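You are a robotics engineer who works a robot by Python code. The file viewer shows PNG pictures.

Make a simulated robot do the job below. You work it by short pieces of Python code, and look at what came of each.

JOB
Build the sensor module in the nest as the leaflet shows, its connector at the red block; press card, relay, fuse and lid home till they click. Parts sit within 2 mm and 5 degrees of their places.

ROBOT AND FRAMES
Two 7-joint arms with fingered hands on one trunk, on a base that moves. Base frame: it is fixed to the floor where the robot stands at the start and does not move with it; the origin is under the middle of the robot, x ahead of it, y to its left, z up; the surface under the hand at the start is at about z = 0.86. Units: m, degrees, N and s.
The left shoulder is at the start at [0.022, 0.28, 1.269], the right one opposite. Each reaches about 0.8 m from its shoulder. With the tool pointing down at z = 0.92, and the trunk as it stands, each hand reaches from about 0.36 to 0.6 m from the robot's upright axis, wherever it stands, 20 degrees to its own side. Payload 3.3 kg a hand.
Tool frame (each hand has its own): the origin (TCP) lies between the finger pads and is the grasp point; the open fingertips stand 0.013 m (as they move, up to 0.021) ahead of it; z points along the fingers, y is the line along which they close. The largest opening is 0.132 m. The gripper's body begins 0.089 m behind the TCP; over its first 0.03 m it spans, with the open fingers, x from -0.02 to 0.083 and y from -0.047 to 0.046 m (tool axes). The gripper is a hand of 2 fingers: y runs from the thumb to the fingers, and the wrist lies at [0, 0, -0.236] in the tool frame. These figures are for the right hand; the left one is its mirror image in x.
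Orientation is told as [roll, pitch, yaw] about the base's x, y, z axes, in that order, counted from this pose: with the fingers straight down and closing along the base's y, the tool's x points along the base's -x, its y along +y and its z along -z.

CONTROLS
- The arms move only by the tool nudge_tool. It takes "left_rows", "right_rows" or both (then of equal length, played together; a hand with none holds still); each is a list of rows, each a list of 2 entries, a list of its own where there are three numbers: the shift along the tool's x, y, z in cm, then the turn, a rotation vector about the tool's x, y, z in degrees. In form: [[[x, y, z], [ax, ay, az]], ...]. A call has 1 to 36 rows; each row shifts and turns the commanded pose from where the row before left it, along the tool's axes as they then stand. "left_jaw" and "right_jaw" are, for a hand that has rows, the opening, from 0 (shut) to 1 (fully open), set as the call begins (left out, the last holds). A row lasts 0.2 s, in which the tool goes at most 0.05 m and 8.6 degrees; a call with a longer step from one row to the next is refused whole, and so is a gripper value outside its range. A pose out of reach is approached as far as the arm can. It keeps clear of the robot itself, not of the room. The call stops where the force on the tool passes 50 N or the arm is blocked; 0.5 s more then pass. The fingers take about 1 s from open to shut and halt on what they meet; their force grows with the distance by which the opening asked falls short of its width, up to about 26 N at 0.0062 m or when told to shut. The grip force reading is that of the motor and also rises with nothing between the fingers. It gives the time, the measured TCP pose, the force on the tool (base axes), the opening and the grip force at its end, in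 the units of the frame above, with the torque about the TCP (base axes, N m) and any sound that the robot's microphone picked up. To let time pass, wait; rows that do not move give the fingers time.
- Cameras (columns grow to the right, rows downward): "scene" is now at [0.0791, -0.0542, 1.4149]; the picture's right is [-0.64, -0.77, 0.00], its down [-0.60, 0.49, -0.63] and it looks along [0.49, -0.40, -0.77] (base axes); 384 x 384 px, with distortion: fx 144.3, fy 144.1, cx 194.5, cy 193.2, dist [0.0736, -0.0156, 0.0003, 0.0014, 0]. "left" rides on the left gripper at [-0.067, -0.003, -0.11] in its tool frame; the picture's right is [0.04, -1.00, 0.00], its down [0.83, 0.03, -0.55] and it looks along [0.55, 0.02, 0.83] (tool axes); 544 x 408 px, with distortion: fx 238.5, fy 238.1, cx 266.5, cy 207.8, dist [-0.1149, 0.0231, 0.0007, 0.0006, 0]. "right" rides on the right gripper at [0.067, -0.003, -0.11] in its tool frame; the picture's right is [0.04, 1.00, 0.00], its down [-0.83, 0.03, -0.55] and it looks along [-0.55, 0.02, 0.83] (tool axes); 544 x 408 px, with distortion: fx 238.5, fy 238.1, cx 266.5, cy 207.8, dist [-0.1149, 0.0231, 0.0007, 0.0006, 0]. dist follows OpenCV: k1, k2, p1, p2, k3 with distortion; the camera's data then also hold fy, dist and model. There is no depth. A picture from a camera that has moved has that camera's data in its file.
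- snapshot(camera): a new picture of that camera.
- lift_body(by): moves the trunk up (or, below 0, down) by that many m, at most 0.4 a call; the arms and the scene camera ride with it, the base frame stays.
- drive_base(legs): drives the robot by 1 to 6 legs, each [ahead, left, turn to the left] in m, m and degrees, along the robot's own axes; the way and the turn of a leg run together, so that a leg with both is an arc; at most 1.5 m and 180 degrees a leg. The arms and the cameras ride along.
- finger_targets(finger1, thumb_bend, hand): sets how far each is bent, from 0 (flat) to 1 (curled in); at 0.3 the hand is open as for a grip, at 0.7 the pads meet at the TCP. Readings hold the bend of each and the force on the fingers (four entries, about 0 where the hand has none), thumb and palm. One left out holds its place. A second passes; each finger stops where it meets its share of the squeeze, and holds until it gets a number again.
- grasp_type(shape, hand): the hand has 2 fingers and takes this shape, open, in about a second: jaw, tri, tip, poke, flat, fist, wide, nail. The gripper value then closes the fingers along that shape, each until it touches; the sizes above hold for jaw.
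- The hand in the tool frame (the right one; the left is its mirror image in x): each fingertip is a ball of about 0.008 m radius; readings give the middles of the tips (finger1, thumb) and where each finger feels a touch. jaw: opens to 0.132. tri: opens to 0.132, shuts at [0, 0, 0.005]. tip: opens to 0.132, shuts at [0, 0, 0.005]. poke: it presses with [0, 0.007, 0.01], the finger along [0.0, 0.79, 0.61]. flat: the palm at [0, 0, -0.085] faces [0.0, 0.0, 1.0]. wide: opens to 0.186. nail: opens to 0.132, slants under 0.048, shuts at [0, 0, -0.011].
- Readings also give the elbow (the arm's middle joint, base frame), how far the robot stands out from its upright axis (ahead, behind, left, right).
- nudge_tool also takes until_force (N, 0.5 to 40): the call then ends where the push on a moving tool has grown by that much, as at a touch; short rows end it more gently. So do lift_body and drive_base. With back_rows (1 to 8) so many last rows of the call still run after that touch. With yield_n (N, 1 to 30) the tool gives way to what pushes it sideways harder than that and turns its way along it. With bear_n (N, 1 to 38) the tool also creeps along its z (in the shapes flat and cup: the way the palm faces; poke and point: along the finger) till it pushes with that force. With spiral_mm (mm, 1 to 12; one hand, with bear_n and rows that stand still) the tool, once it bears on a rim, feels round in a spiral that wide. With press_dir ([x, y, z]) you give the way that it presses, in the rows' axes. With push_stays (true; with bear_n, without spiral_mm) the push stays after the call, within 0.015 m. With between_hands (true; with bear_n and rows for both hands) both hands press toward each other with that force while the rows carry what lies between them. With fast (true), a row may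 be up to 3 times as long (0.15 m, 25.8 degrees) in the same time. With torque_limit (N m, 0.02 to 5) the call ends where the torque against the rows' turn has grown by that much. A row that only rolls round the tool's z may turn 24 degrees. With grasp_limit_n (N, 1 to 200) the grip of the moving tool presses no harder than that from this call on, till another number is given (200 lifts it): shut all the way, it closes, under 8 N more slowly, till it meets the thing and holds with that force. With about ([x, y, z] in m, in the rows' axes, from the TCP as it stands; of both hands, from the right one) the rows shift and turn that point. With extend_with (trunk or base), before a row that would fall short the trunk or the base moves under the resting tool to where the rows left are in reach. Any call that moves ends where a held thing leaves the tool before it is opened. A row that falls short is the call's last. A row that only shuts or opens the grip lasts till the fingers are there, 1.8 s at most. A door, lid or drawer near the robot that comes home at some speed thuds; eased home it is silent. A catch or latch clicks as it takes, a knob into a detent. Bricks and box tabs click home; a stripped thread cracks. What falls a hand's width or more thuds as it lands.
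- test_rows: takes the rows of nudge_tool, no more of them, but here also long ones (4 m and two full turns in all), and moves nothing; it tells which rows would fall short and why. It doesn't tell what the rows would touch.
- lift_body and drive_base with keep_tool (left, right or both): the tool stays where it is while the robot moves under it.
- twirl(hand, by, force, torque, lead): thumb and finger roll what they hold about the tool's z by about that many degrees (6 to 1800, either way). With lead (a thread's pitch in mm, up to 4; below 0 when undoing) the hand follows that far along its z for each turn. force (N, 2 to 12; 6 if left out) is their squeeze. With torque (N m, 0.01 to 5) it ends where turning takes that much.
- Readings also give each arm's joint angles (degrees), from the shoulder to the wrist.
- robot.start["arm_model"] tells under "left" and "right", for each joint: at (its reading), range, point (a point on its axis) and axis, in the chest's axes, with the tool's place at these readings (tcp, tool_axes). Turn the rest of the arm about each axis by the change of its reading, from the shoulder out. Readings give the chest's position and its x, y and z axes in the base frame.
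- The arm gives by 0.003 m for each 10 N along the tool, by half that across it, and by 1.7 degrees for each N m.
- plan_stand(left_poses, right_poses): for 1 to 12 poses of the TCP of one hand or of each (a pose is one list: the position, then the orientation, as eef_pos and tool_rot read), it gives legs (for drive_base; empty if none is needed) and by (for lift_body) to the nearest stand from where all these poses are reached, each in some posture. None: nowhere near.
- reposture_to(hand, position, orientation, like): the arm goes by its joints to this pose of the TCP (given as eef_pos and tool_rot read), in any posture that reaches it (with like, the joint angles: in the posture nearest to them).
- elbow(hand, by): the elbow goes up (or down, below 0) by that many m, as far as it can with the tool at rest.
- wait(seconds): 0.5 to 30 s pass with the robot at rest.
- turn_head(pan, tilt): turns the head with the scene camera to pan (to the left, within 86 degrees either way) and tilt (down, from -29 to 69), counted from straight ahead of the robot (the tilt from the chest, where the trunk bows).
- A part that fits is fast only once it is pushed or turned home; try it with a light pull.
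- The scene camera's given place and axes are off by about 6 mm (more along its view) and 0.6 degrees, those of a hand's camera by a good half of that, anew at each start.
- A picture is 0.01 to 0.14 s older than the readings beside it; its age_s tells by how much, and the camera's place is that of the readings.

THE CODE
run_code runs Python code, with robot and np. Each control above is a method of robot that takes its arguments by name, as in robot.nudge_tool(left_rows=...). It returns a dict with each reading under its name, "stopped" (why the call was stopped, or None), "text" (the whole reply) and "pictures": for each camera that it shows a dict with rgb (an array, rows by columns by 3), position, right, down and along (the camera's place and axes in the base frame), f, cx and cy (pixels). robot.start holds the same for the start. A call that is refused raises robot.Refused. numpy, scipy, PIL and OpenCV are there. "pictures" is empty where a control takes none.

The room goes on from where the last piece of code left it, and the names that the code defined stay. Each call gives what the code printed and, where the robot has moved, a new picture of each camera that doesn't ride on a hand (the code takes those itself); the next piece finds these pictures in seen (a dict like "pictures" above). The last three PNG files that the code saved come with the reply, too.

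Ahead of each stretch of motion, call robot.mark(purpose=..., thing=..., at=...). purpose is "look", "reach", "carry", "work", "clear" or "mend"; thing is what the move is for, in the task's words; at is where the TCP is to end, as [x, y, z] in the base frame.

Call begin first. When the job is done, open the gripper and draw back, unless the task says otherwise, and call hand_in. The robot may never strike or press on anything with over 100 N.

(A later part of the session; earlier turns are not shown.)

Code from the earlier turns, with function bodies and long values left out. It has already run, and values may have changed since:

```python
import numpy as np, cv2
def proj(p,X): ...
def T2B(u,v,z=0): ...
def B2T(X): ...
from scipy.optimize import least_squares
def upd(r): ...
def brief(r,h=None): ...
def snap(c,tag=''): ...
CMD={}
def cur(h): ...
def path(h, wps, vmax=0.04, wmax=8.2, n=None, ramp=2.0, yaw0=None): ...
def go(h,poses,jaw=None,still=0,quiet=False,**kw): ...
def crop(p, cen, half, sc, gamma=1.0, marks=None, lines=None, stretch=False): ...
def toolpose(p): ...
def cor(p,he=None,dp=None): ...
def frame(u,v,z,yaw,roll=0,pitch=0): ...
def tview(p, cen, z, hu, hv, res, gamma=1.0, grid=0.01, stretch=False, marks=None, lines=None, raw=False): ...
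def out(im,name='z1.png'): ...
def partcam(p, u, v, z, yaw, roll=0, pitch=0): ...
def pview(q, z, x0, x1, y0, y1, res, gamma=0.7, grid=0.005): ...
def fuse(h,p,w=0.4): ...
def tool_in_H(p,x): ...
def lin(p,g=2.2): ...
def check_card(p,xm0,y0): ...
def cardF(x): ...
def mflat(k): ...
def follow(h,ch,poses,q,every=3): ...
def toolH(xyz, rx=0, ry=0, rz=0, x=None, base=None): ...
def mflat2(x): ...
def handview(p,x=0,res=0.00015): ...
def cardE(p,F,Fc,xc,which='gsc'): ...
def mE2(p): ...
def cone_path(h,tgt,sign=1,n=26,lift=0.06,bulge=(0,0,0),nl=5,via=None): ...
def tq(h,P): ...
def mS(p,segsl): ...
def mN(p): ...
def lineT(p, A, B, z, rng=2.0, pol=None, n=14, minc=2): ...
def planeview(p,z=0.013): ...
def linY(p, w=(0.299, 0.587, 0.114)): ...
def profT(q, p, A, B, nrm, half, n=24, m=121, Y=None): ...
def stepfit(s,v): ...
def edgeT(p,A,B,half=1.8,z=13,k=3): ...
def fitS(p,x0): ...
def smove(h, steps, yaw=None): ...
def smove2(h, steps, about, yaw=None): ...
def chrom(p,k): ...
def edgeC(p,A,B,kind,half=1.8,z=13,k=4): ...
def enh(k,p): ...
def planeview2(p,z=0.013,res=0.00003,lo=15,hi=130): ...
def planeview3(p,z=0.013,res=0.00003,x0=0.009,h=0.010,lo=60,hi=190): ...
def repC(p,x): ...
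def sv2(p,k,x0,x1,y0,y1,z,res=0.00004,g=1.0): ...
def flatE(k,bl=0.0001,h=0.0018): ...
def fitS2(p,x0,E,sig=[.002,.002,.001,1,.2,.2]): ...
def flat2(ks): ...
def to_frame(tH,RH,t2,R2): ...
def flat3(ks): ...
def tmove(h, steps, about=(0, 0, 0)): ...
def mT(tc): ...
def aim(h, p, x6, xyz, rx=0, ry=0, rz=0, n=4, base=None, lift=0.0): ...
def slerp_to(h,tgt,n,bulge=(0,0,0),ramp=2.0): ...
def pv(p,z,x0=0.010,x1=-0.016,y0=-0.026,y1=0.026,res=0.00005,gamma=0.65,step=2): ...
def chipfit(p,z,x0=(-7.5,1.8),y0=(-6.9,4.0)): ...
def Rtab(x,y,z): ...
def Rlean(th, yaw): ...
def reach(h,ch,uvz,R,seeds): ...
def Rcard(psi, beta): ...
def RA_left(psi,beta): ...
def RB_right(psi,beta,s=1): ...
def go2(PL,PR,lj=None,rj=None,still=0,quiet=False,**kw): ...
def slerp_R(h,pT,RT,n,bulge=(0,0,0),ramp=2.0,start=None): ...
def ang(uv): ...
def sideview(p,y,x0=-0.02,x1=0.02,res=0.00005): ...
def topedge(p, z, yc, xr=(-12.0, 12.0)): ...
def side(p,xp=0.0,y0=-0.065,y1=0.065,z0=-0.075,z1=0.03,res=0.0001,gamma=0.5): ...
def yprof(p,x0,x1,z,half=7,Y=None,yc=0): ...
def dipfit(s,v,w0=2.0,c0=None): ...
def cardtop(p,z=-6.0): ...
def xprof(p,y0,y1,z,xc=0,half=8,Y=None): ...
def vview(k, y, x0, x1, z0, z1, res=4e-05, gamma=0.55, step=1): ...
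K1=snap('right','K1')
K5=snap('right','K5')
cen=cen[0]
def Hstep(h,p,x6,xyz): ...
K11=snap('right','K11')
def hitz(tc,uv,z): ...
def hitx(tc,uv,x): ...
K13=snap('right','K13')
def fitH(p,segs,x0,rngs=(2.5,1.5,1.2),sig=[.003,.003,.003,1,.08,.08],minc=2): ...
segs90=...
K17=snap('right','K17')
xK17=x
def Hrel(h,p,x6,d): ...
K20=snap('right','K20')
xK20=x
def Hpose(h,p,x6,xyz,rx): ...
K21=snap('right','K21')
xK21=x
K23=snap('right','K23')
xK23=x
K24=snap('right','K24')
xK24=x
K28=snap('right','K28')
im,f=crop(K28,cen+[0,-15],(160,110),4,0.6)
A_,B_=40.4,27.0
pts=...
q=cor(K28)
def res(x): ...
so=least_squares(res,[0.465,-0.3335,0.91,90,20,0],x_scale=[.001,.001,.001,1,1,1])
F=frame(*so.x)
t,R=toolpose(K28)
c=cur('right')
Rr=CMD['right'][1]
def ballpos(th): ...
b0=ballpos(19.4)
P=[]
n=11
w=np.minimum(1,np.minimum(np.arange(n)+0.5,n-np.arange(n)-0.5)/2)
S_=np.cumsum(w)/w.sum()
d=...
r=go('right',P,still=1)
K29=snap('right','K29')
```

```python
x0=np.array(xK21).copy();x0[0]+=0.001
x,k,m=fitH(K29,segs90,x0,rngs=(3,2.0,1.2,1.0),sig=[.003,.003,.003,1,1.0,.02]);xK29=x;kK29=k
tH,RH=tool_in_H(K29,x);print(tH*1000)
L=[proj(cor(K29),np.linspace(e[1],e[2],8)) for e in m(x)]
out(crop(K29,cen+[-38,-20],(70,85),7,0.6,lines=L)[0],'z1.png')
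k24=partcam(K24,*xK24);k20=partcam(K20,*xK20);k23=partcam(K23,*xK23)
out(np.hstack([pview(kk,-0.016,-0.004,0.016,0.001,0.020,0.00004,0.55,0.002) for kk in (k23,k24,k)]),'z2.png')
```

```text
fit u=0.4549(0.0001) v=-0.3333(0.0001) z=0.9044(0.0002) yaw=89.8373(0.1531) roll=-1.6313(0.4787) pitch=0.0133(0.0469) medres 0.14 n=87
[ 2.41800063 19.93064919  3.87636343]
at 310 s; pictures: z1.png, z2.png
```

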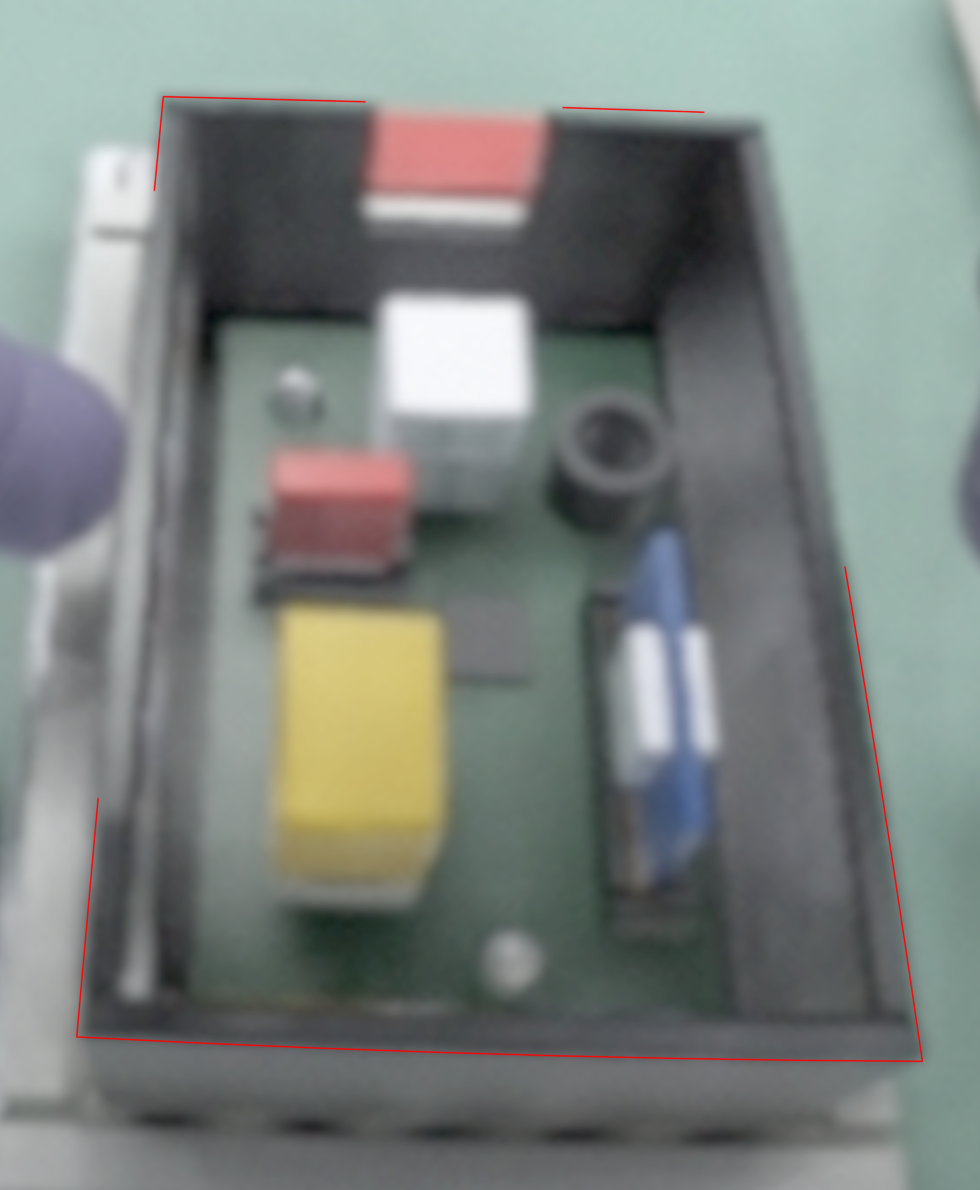

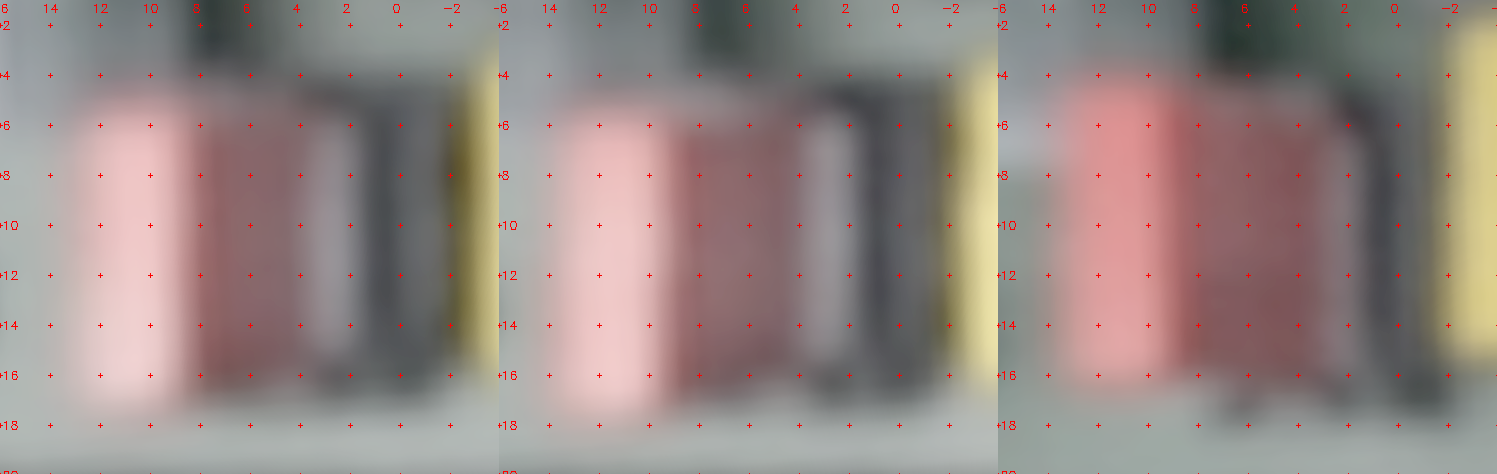

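```python
for p,x0 in ((K17,xK17),(K21,xK21),(K23,xK23),(K24,xK24),(K29,xK29)):
    x,k_,m=fitH(p,segs90,x0,rngs=(1.5,1.2,1.0),sig=[.003,.003,.003,1,1.0,.02])
x,k,m=fitH(K29,segs90,xK29,rngs=(1.5,1.2,1.0),sig=[.003,.003,.003,1,.02,.02]);xK29=x;kK29=k
print(tool_in_H(K29,x)[0]*1000)
ims=[tview(p,(0.4555,-0.372),0.880,0.040,0.022,0.0001,0.6,0.005) for p in (K23,K24,K29)]
out(np.hstack(ims))
```

```text
fit u=0.4555(0.0001) v=-0.3327(0.0001) z=0.9039(0.0001) yaw=90.5340(0.1362) roll=0.2812(0.4352) pitch=0.0094(0.0423) medres 0.13 n=83
fit u=0.4550(0.0001) v=-0.3343(0.0001) z=0.9038(0.0001) yaw=90.4548(0.1464) roll=0.0669(0.4761) pitch=0.0039(0.0396) medres 0.10 n=82
fit u=0.4554(0.0001) v=-0.3339(0.0001) z=0.9038(0.0003) yaw=90.0921(0.1752) roll=-1.6340(1.1685) pitch=0.0122(0.0458) medres 0.13 n=76
fit u=0.4547(0.0001) v=-0.3331(0.0001) z=0.9051(0.0003) yaw=89.9288(0.1498) roll=-2.7748(1.0196) pitch=0.0021(0.0399) medres 0.06 n=77
fit u=0.4549(0.0001) v=-0.3333(0.0001) z=0.9044(0.0002) yaw=89.8343(0.1535) roll=-1.6367(0.4786) pitch=0.0133(0.0468) medres 0.14 n=87
fit u=0.4549(0.0001) v=-0.3335(0.0001) z=0.9047(0.0002) yaw=89.9685(0.1096) roll=0.0001(0.0398) pitch=0.9402(0.1799) medres 0.09 n=92
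[ 2.60947181 20.04511586  3.06746129]
at 310 s; pictures: z1.png
```

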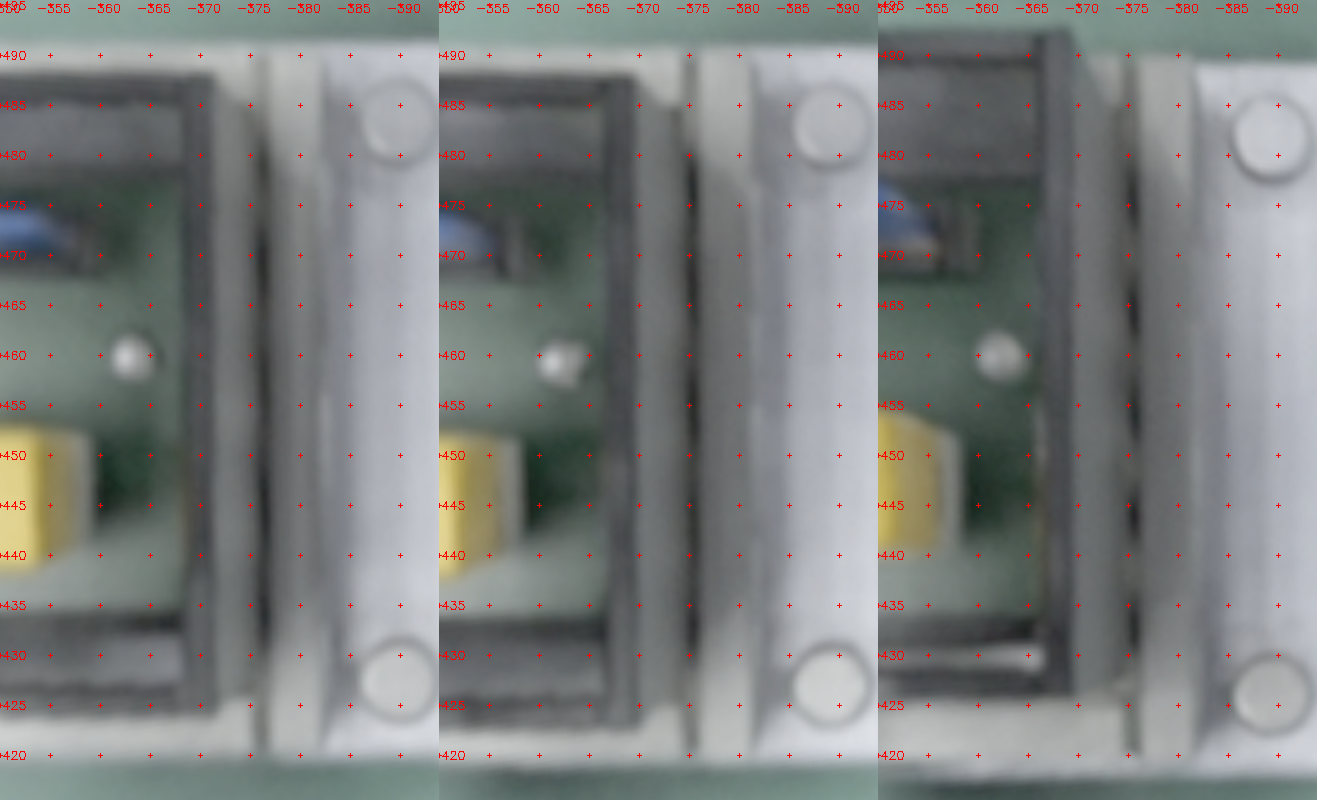

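```python
fuse('right',K29)
robot.mark(purpose='work',thing='fuse',at=list(T2B(0.4515,-0.3302,0.914)))
c=cur('right')
r=go('right',path('right',[[0.4355,c[1],0.920,-0.7,0,90.2],[0.442,c[1],0.934,-0.3,0,90.2]],vmax=0.015,ramp=1.5))
r=go('right',path('right',[[0.4515,-0.3302,0.934,0,0,90.2]],n=5),jaw=0.015,grasp_limit_n=200,still=1)
print(r['right_fingertips'],r['right_finger forces'],r['right_bend'])
K30=snap('right','K30')
x,k,m=fitH(K30,segs90,xK29,rngs=(2.0,1.2,1.0),sig=[.003,.003,.003,1,.01,.01]);xK30=x
tH,RH=tool_in_H(K30,x);print(tH*1000,'ball',(tH+RH@r['right_fingertips'][0])*1000)
out(crop(K30,cen+[0,-14],(60,50),8,0.6)[0],'z2.png')
```

```text
act [0.4364, -0.3307, 0.9069, -0.845, -0.1089, 90.1614] diff [-0.9, -0.0, 0.1, 0.2, -0.0, 0.0]
t=311.1 stop=None
 right T[ 0.4422 -0.3309  0.9337] rpy[-0.1 -0.3 90.2] F[-0.1  1.   0.3] M[0.01 0.   0.04] w=0.0676 g=0.2 q=[ 114.   27. -115.  104.  -71.   16.   -9.]
  right joints allow a turn about the tool's z of: [180.0, -170.0]
  cmd [ 0.442  -0.3307  0.934  -0.3    -0.     90.2   ]
t=312.8 stop=None
 right T[ 0.4532 -0.3305  0.9336] rpy[ 0.1 -0.1 90.2] F[-0.1 -0.1 -0.1] M[-0.03 -0.04  0.04] w=0.0199 g=0.0 q=[ 114.   26. -115.  101.  -71.   17.  -11.]
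  right joints allow a turn about the tool's z of: [180.0, -170.0]
  cmd [ 0.4515 -0.3302  0.934   0.      0.     90.2   ]
[[0.0004, 0.0037, 0.0049], [0.0007, -0.0318, 0.0051]] [0.0, 0.1, 0.1, 0.0, 0.0, 0.1] [0.71, 0.56]
fit u=0.4550(0.0001) v=-0.3323(0.0001) z=0.9038(0.0004) yaw=90.4751(0.1954) roll=-0.0001(0.0200) pitch=-0.0001(0.0200) medres 0.09 n=62
[ 3.20492668  3.9132019  30.48579198] ball [ 2.83840208  7.61547983 25.58489432]
at 313 s; pictures: scene, z2.png
```

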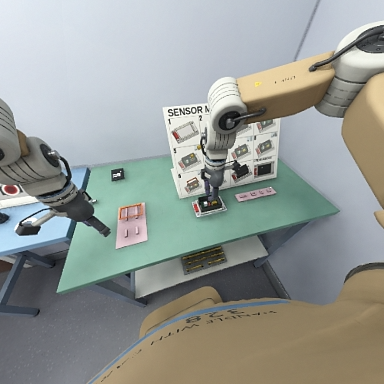

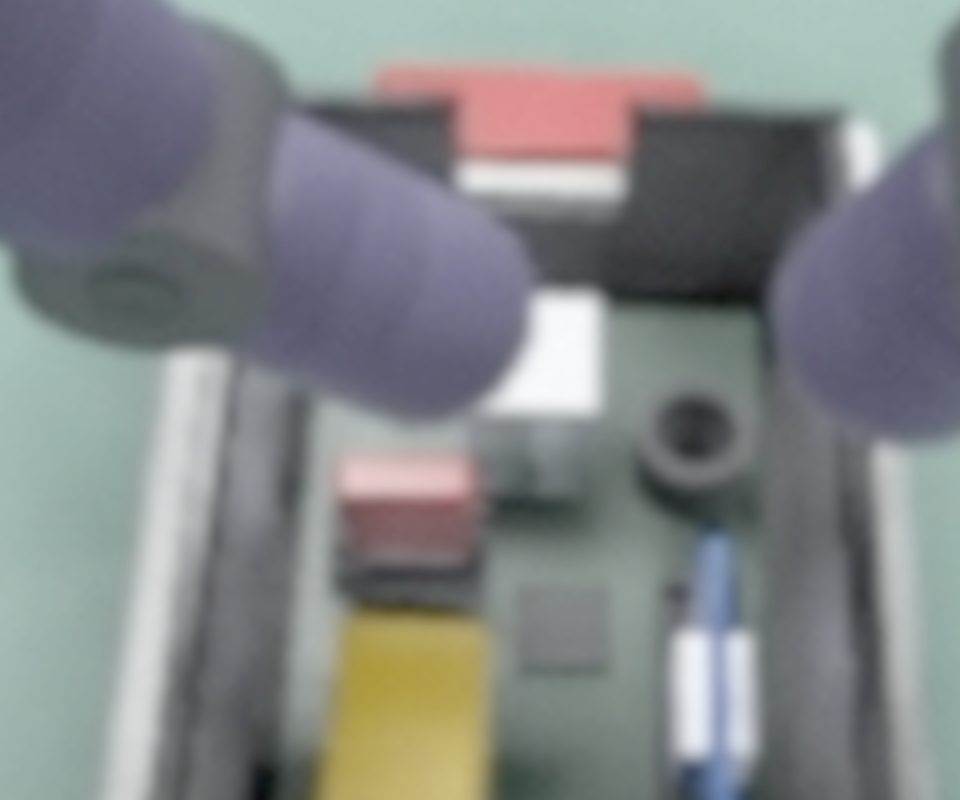

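```python
fuse('right',K30)
r=go('right',tmove('right',[[0,0,1.5],[0,0,4]]))
print(r['right_fingertips'],r['right_finger forces'],r['right_bend'])
K31=snap('right','K31')
x,k,m=fitH(K31,segs90,xK30,rngs=(2.0,1.2,1.0),sig=[.003,.003,.003,1,.01,.01]);xK31=x
tH,RH=tool_in_H(K31,x);print(tH*1000,'ball',(tH+RH@r['right_fingertips'][0])*1000)
out(crop(K31,cen+[0,-14],(60,50),8,0.6)[0],'z2.png')
```

```text
act [0.4519, -0.33, 0.934, 0.0298, -0.068, 90.1773] diff [0.4, 0.2, -0.0, 0.0, -0.1, -0.0]
t=314.6 stop=None
 right T[ 0.4524 -0.3301  0.9309] rpy[ 0.1 -0.1 90.2] F[0.8 0.4 0.2] M[-0.01  0.03  0.02] w=0.0000 g=26.2 q=[ 114.   25. -115.  101.  -71.   16.  -11.]
  right joints allow a turn about the tool's z of: [180.0, -170.0]
  cmd [ 0.4519 -0.33    0.93    0.0298 -0.068  90.1773]
[[0.0004, 0.0037, 0.0049], [-0.0003, -0.0075, 0.0047]] [0.1, 0.0, 0.1, 0.0, 0.0, 0.0] [0.71, 0.7]
fit u=0.4546(0.0002) v=-0.3322(0.0001) z=0.9041(0.0004) yaw=90.9741(0.2958) roll=-0.0006(0.0200) pitch=0.0009(0.0201) medres 0.26 n=61
[ 0.96109614  3.91541076 26.99423851] ball [ 0.63224554  7.6241384  22.09554516]
at 315 s; pictures: scene, z2.png
```

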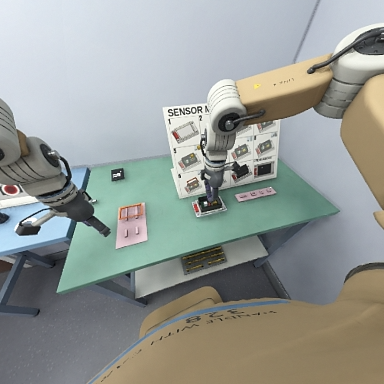

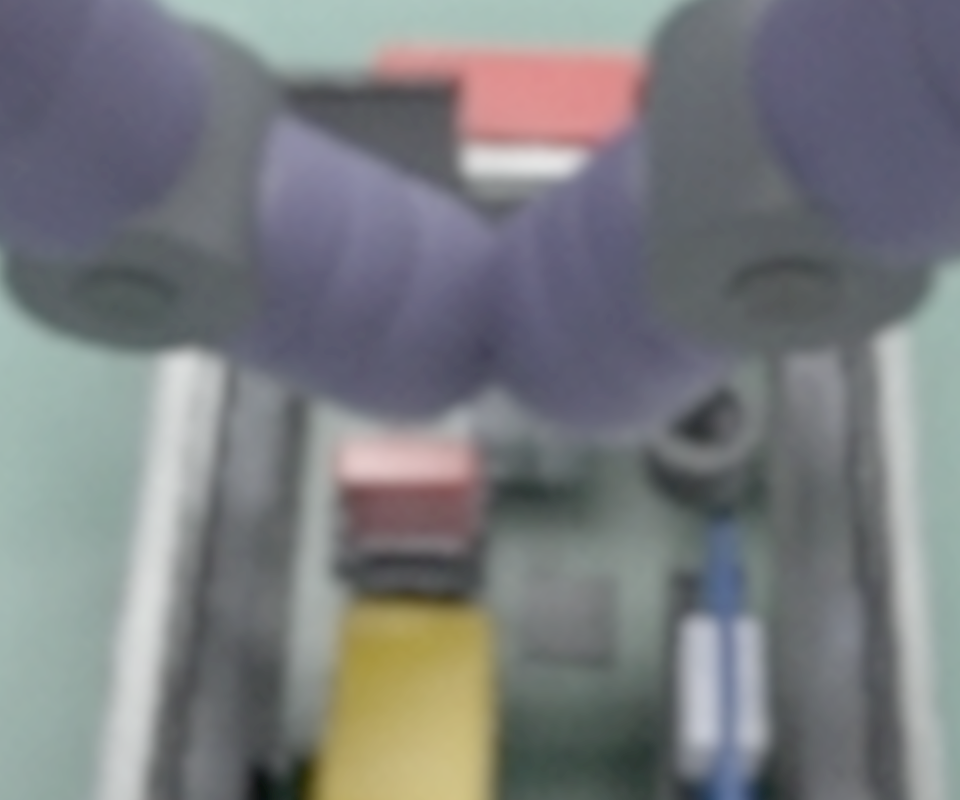

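```python
r=go('right',path('right',[[0.4485,-0.3300,0.923,0,0,90.2],[0.4477,-0.3300,0.9165,0,0,90.2]],vmax=0.005,ramp=1.5))
r=go('right',[],still=9,bear_n=6)
print(r['right_fingertips'],r['right_finger forces'],r['right_bend'])
K32=snap('right','K32')
out(crop(K32,cen+[0,-14],(60,50),8,0.6)[0],'z2.png')
```

```text
t=316.0 stop=None
 right T[ 0.4479 -0.3309  0.9167] rpy[ 0.1 -0.1 90.2] F[ 0.3 -0.6  0.3] M[ 0.02 -0.    0.03] w=0.0000 g=26.0 q=[ 112.   26. -116.  102.  -70.   14.  -10.]
  right joints allow a turn about the tool's z of: [180.0, -170.0]
  cmd [ 0.4477 -0.33    0.9165  0.      0.     90.2   ]
t=317.9 stop=None
 right T[ 0.4489 -0.3298  0.9127] rpy[ 0.1 -0.1 90.2] F[-0.9  1.5  5.8] M[-0.01 -0.01  0.02] w=0.0000 g=25.9 q=[ 111.   26. -116.  101.  -70.   14.  -10.]
  left_mean force: [0.01, 0.04, 0.08]
  right_mean force: [-0.56, -0.33, 4.66]
  right joints allow a turn about the tool's z of: [180.0, -170.0]
  cmd [ 0.4489 -0.3298  0.9127  0.1    -0.1    90.2   ]
[[0.0004, 0.0037, 0.0049], [-0.0001, -0.0052, 0.0046]] [0.1, 0.1, 0.0, 0.0, 0.0, 0.0] [0.72, 0.71]
at 318 s; pictures: scene, z2.png
```

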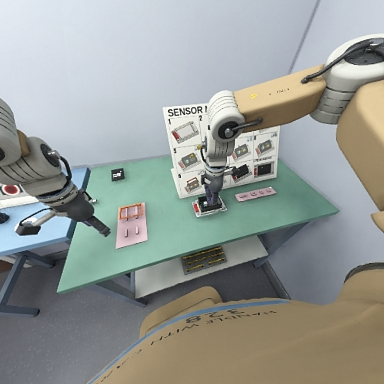

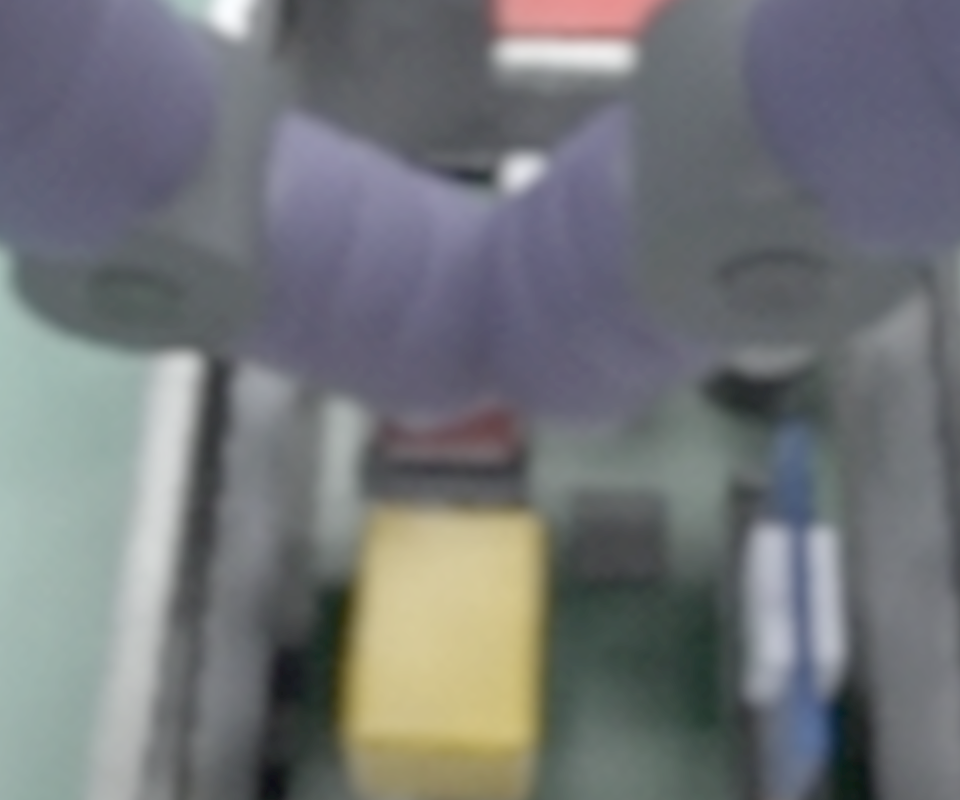

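```python
ims=[]
for z in (0.890,0.893):
    ims.append(np.hstack([tview(p,(0.4660,-0.6150),z,0.010,0.010,0.00006,0.8,0.002) for p in (K11,K13,K1,K5)]))
out(np.vstack(ims))
for p in (K11,K13,K1,K5): print(B2T(toolpose(p)[0]).round(4),B2T(p['tcp']).round(4))
```

```text
[ 0.4643 -0.5781  0.8907] [ 0.4667 -0.5785  0.8903]
[ 0.4669 -0.5808  0.8816] [ 0.4677 -0.5799  0.8818]
[ 0.467  -0.5411  0.8867] [ 0.4674 -0.5404  0.885 ]
[ 0.4665 -0.5427  0.8915] [ 0.4668 -0.5426  0.8908]
at 318 s; pictures: z1.png
```

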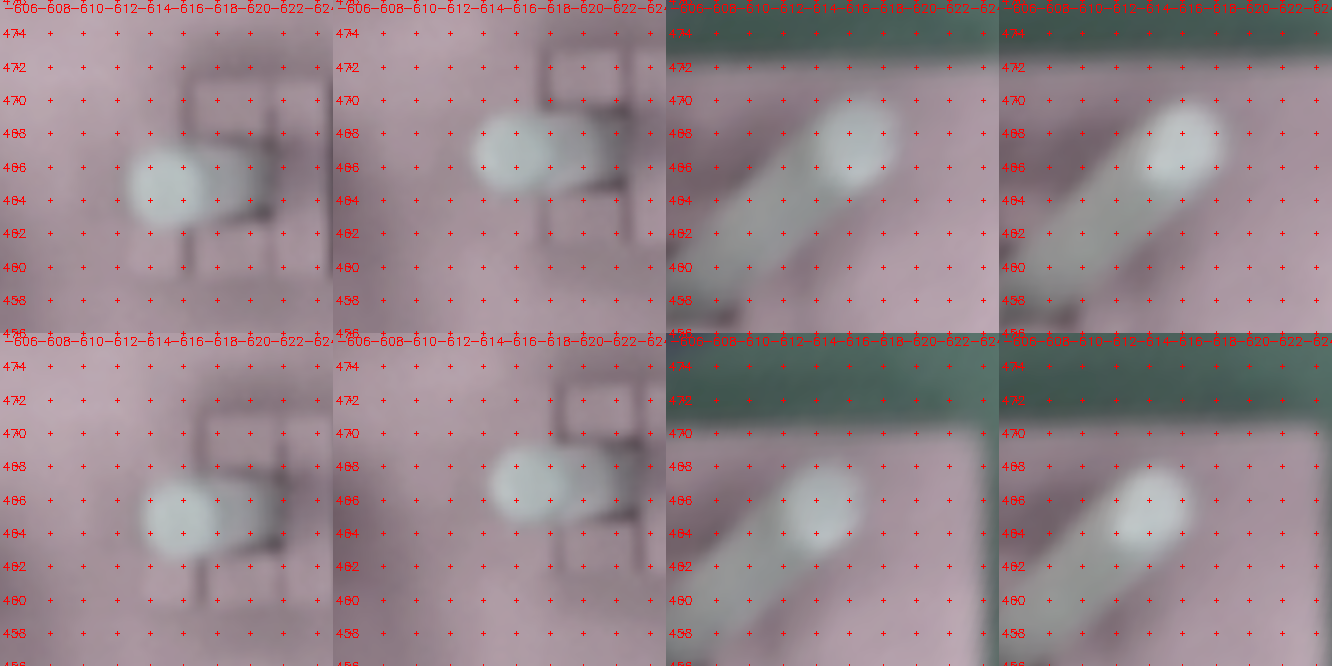

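```python
robot.mark(purpose='reach',thing='light pipe',at=list(T2B(0.4667,-0.6155,0.8942)))
c=cur('right')
P=path('right',[[c[0],c[1],0.932,0,0,90],[0.452,-0.38,0.948,0,0,75],[0.465,-0.57,0.94,0,0,12],[0.4667,-0.6145,0.922,0,0,0],[0.4667,-0.6155,0.909,0,0,0]],vmax=0.035,ramp=2)
print(len(P))
r=go('right',P,jaw=0.085,still=1)
print(r['right_fingertips'])
K33=snap('right','K33')
out(crop(K33,cen+[0,-14],(70,50),8,0.8)[0],'z2.png')
```

```text
15
t=322.1 stop=None
 right T[ 0.4682 -0.6169  0.908 ] rpy[-0.3 -0.3 -0.1] F[ 0.1 -0.9 -0.3] M[-0.01  0.01 -0.01] w=0.0101 g=0.0 q=[ 116.   59. -126.   81.  -77.   14.   26.]
  right joints allow a turn about the tool's z of: [150.0, -200.0]
  cmd [ 0.4667 -0.6155  0.909   0.      0.      0.    ]
[[-0.0006, 0.0127, 0.0054], [0.0004, -0.0138, 0.004]]
at 322 s; pictures: scene, z2.png
```

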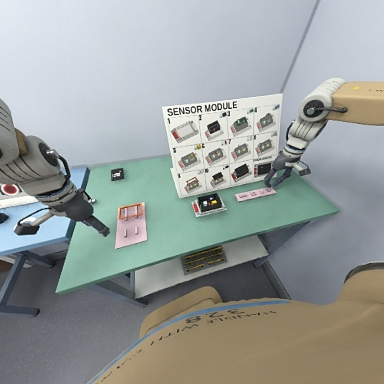

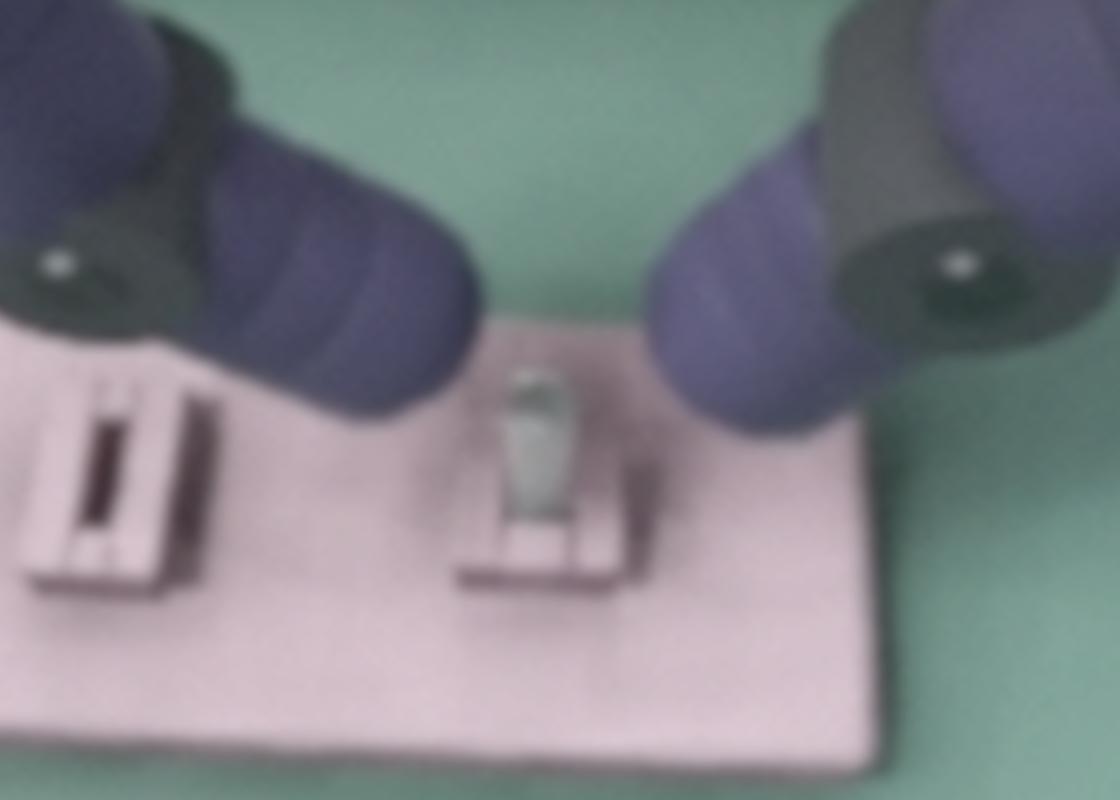

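```python
print(B2T(toolpose(K33)[0]).round(4),B2T(K33['tcp']).round(4))
out(np.hstack([pv(K33,0.017,x0=0.016,x1=-0.006,y0=-0.009,y1=0.011,res=0.00004,gamma=0.9),pv(K33,0.0325,x0=0.010,x1=-0.012,y0=-0.009,y1=0.011,res=0.00004,gamma=0.9)]))
```

```text
[ 0.4663 -0.6178  0.9091] [ 0.4682 -0.6169  0.908 ]
at 322 s; pictures: z1.png
```

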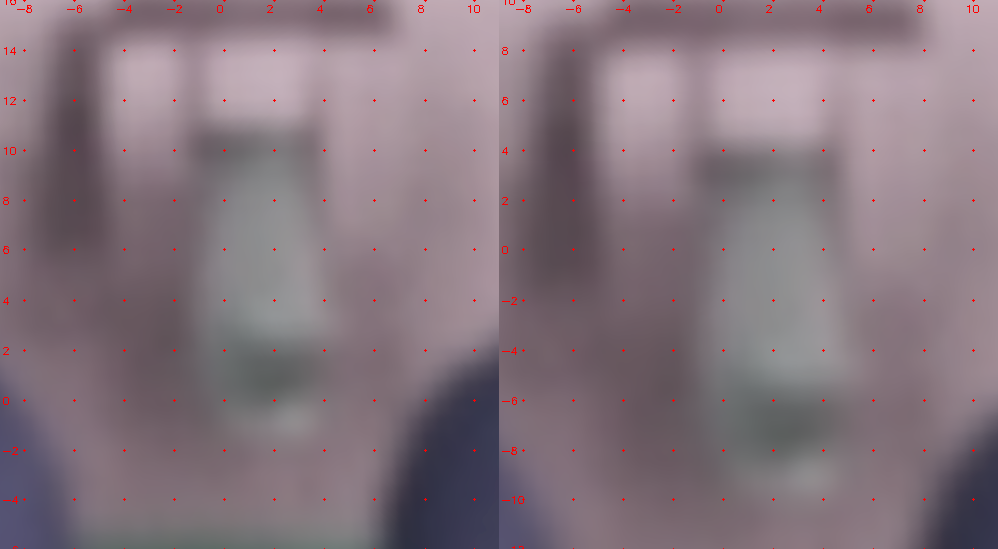

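```python
fuse('right',K33)
r=go('right',tmove('right',[[0.6,1.2,1.5],[1.1,2.0,6],[1.1,2.0,11],[1.1,2.0,14.0]]),still=1)
K34=snap('right','K34')
print(B2T(toolpose(K34)[0]).round(4),B2T(K34['tcp']).round(4))
out(np.hstack([pv(K34,0.003,x0=0.016,x1=-0.006,y0=-0.010,y1=0.010,res=0.00004,gamma=0.8),pv(K34,0.0185,x0=0.010,x1=-0.012,y0=-0.010,y1=0.010,res=0.00004,gamma=0.8)]))
```

```text
act [0.467, -0.6166, 0.9087, -0.1531, -0.1605, -0.0603] diff [0.3, -1.1, -0.3, -0.2, -0.2, -0.1]
t=323.2 stop=None
 right T[ 0.4664 -0.6157  0.8929] rpy[-0.3 -0.3 -0.2] F[0.3 0.6 0.5] M[-0.01 -0.01 -0.02] w=0.0101 g=0.0 q=[ 114.   59. -128.   83.  -74.   13.   27.]
  right joints allow a turn about the tool's z of: [150.0, -200.0]
  cmd [ 0.466  -0.6146  0.8947 -0.1531 -0.1605 -0.0603]
[ 0.4658 -0.6146  0.8949] [ 0.4664 -0.6157  0.8929]
at 323 s; pictures: scene, z1.png
```

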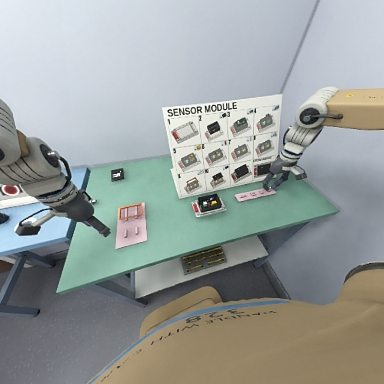

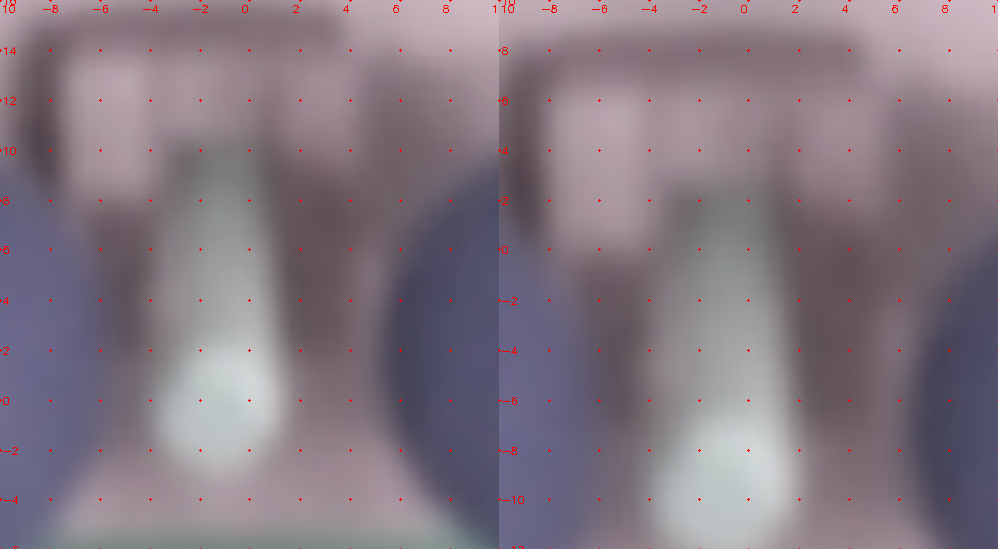

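```python
fuse('right',K34)
r=go('right',tmove('right',[[0,-0.5,0],[-0.1,-0.7,0]]),jaw=0.0,grasp_limit_n=1.3,still=3)
print(r['right_fingertips'],r['right_finger forces'])
K35=snap('right','K35')
out(np.hstack([pv(K35,0.003,x0=0.016,x1=-0.006,y0=-0.010,y1=0.010,res=0.00004,gamma=0.8),pv(K35,0.0185,x0=0.010,x1=-0.012,y0=-0.010,y1=0.010,res=0.00004,gamma=0.8)]))
```

```text
act [0.466, -0.6149, 0.8942, -0.2418, -0.2238, -0.1208] diff [0.1, -0.3, -0.5, -0.1, -0.1, -0.1]
t=324.6 stop=None
 right T[ 0.4661 -0.6161  0.894 ] rpy[-0.3 -0.3 -0.1] F[0.4 1.2 0. ] M[-0.    0.01  0.01] w=0.0024 g=1.4 q=[ 115.   59. -128.   83.  -74.   13.   27.]
  left_mean force: [-0.09, 0.05, -0.22]
  right_mean force: [-0.17, 0.22, -0.15]
  right_touch: [[-0.0009, 0.0023, 0.0063], [-0.0014, -0.0011, 0.0043]]
  right joints allow a turn about the tool's z of: [150.0, -200.0]
  cmd [ 0.4661 -0.6156  0.8942 -0.2418 -0.2238 -0.1208]
[[-0.0002, 0.0091, 0.0051], [0.0004, -0.0097, 0.0046]] [1.2, 0.0, 0.0, 0.1, 1.2, 0.1]
at 325 s; pictures: scene, z1.png
```

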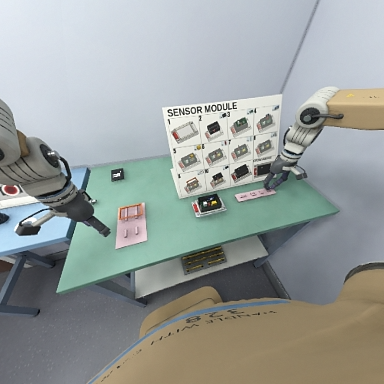

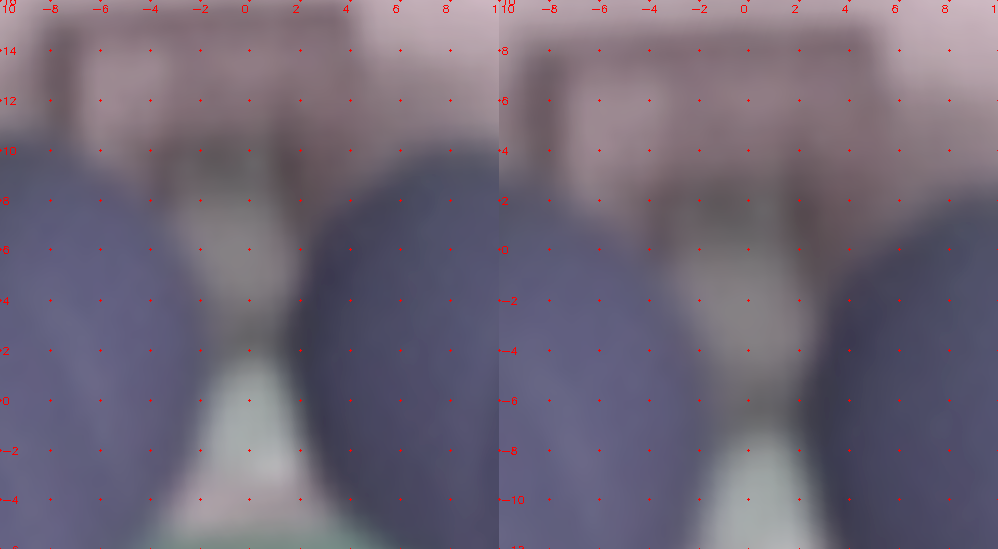

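```python
r=upd(robot.wait(seconds=1.0));brief(r,'right')
print(r['right_fingertips'],r['right_finger forces'])
K36=snap('right','K36')
out(np.hstack([pv(p,0.003,x0=0.016,x1=-0.006,y0=-0.008,y1=0.008,res=0.00004,gamma=0.8) for p in (K34,K35,K36)]))
for p,yc in ((K34,-1.15),(K35,0.2),(K36,0.2)):
    s,v=xprof(p,yc-0.6,yc+0.6,3,xc=-3.2,half=1.8);a=stepfit(s+3.2,v)[0]-3.2
    s,v=xprof(p,yc-0.6,yc+0.6,3,xc=1.6,half=1.8);b=stepfit(s-1.6,v)[0]+1.6
    s,v=xprof(p,-6.5,-4.5,3,xc=13.6,half=1.3);c=stepfit(s-13.6,v)[0]+13.6
    print(a,b,(a+b)/2,c)
```

```text
t=325.6 stop=None
 right T[ 0.4662 -0.616   0.894 ] rpy[-0.3 -0.3 -0.1] F[-1.1  1.  -0.3] M[-0.01  0.01  0.01] w=0.0024 g=1.4 q=[ 115.   59. -128.   83.  -74.   13.   27.]
  left_mean force: [-0.02, -0.2, 0.09]
  right_mean force: [0.24, 0.24, -0.03]
  right_touch: [[-0.0005, 0.0019, 0.0053], [-0.0013, -0.0023, 0.0053]]
[[-0.0002, 0.0091, 0.0051], [0.0004, -0.0097, 0.0046]] [1.1, 0.1, 0.0, 0.1, 1.3, 0.0]
-2.7273740415237886 2.1881169671448273 -0.26962853718948065 13.654346839336496
-3.7074449072737363 1.0550365272373217 -1.3262041900182073 13.913744811649334
-3.7136238596946685 1.0331746317112196 -1.3402246139917244 14.03701334984337
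at 326 s; pictures: scene, z1.png
```

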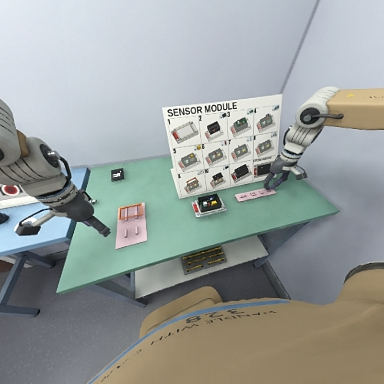

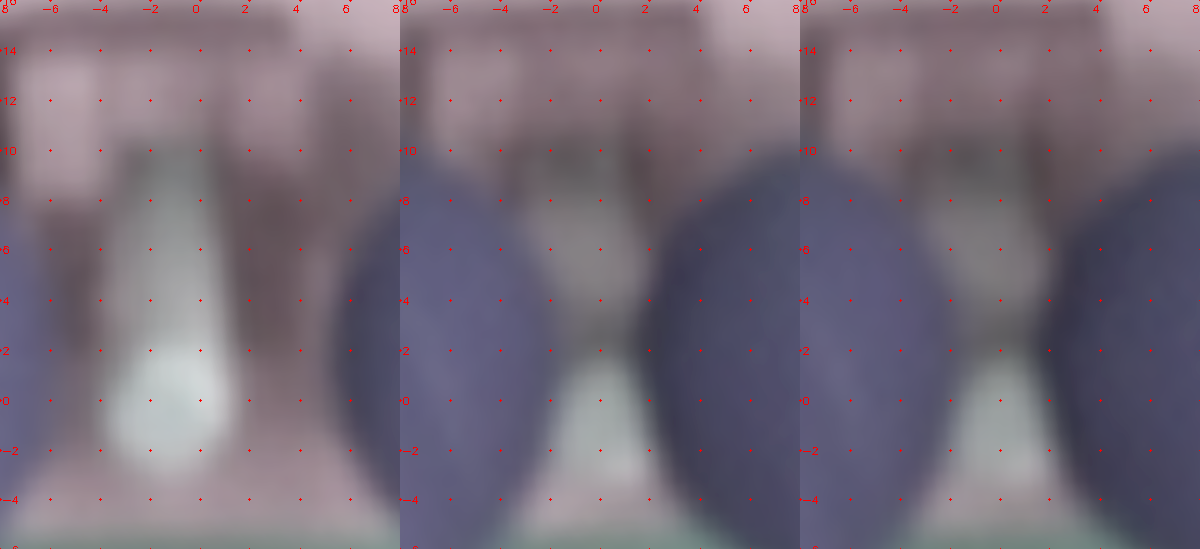

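```python
r=go('right',tmove('right',[[-0.8,-0.2,0],[-1.6,-0.4,0]]),still=3)
print(r['right_fingertips'],r['right_finger forces'])
K37=snap('right','K37')
out(np.hstack([pv(p,0.003,x0=0.016,x1=-0.006,y0=-0.008,y1=0.008,res=0.00004,gamma=0.8) for p in (K36,K37)]))
def pipetop(p,yc=0.1,xc=-1.0):
    s,v=xprof(p,yc-0.6,yc+0.6,3,xc=xc-2.4,half=1.8);a=stepfit(s-xc+2.4,v)[0]+xc-2.4
    s,v=xprof(p,yc-0.6,yc+0.6,3,xc=xc+2.4,half=1.8);b=stepfit(s-xc-2.4,v)[0]+xc+2.4
    return round(a,2),round(b,2),round((a+b)/2,2)
print(pipetop(K37,xc=-0.5))
```

```text
t=326.7 stop=None
 right T[ 0.467  -0.6149  0.8942] rpy[-0.3 -0.3 -0.1] F[-0.2 -0.4  0.7] M[ 0.03 -0.    0.02] w=0.0024 g=1.2 q=[ 114.   59. -128.   82.  -74.   14.   27.]
  left_mean force: [-0.34, -0.13, -0.04]
  right_mean force: [-0.28, -0.05, -0.11]
  right_touch: [[-0.0005, 0.0015, 0.0049], [-0.0013, -0.0021, 0.0049]]
  right joints allow a turn about the tool's z of: [150.0, -200.0]
  cmd [ 0.4677 -0.616   0.8942 -0.2418 -0.2238 -0.1208]
[[-0.0002, 0.0091, 0.0051], [0.0004, -0.0097, 0.0046]] [1.1, 0.0, 0.1, 0.1, 1.2, 0.0]
(np.float64(-3.39), np.float64(1.23), np.float64(-1.08))
at 327 s; pictures: scene, z1.png
```

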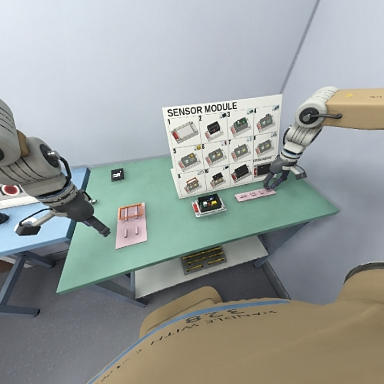

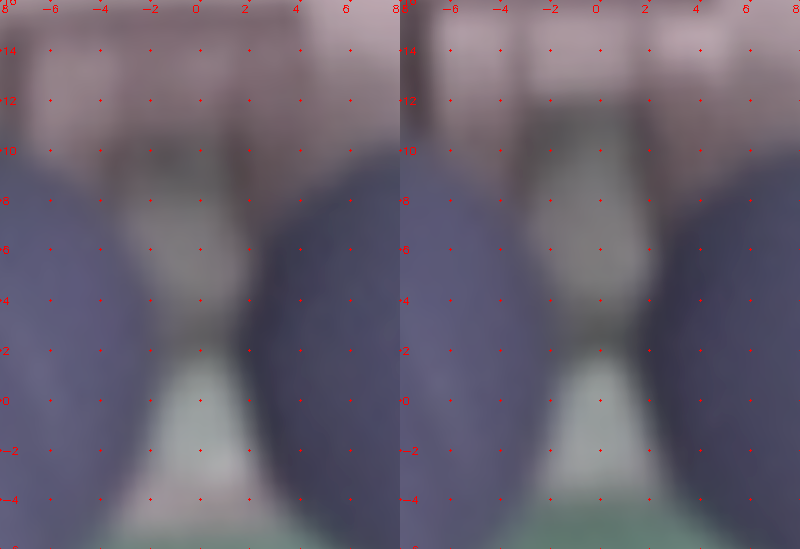

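```python
robot.mark(purpose='carry',thing='light pipe',at=list(T2B(0.4695,-0.319,0.914)))
r=go('right',tmove('right',[[1.5,0,0],[3.0,-0.2,0],[3.0,-0.2,-0.5],[3.0,-0.2,-3],[3.0,-0.2,-7],[3.0,-0.2,-12],[3.0,-0.2,-15]]),still=1)
print(r['right_fingertips'],r['right_finger forces'])
K38=snap('right','K38')
out(np.hstack([pv(p,0.003,x0=0.020,x1=-0.006,y0=-0.008,y1=0.008,res=0.00004,gamma=0.8) for p in (K37,K38)]))
print(pipetop(K38,xc=-1.0))
```

```text
t=328.7 stop=None
 right T[ 0.4636 -0.6157  0.9091] rpy[-0.3 -0.3 -0.1] F[ 0.1 -0.2 -0.4] M[ 0.02 -0.01  0.02] w=0.0024 g=1.3 q=[ 117.   60. -127.   83.  -76.   14.   27.]
  right_touch: [[-0.0012, 0.0025, 0.0046], [-0.0017, -0.0023, 0.0048]]
  right joints allow a turn about the tool's z of: [150.0, -200.0]
  cmd [ 0.4647 -0.6162  0.9092 -0.2418 -0.2238 -0.1208]
[[-0.0002, 0.0091, 0.0051], [0.0004, -0.0097, 0.0046]] [1.0, 0.1, 0.1, 0.0, 1.1, 0.0]
(np.float64(-3.5), np.float64(1.08), np.float64(-1.21))
at 329 s; pictures: scene, z1.png
```

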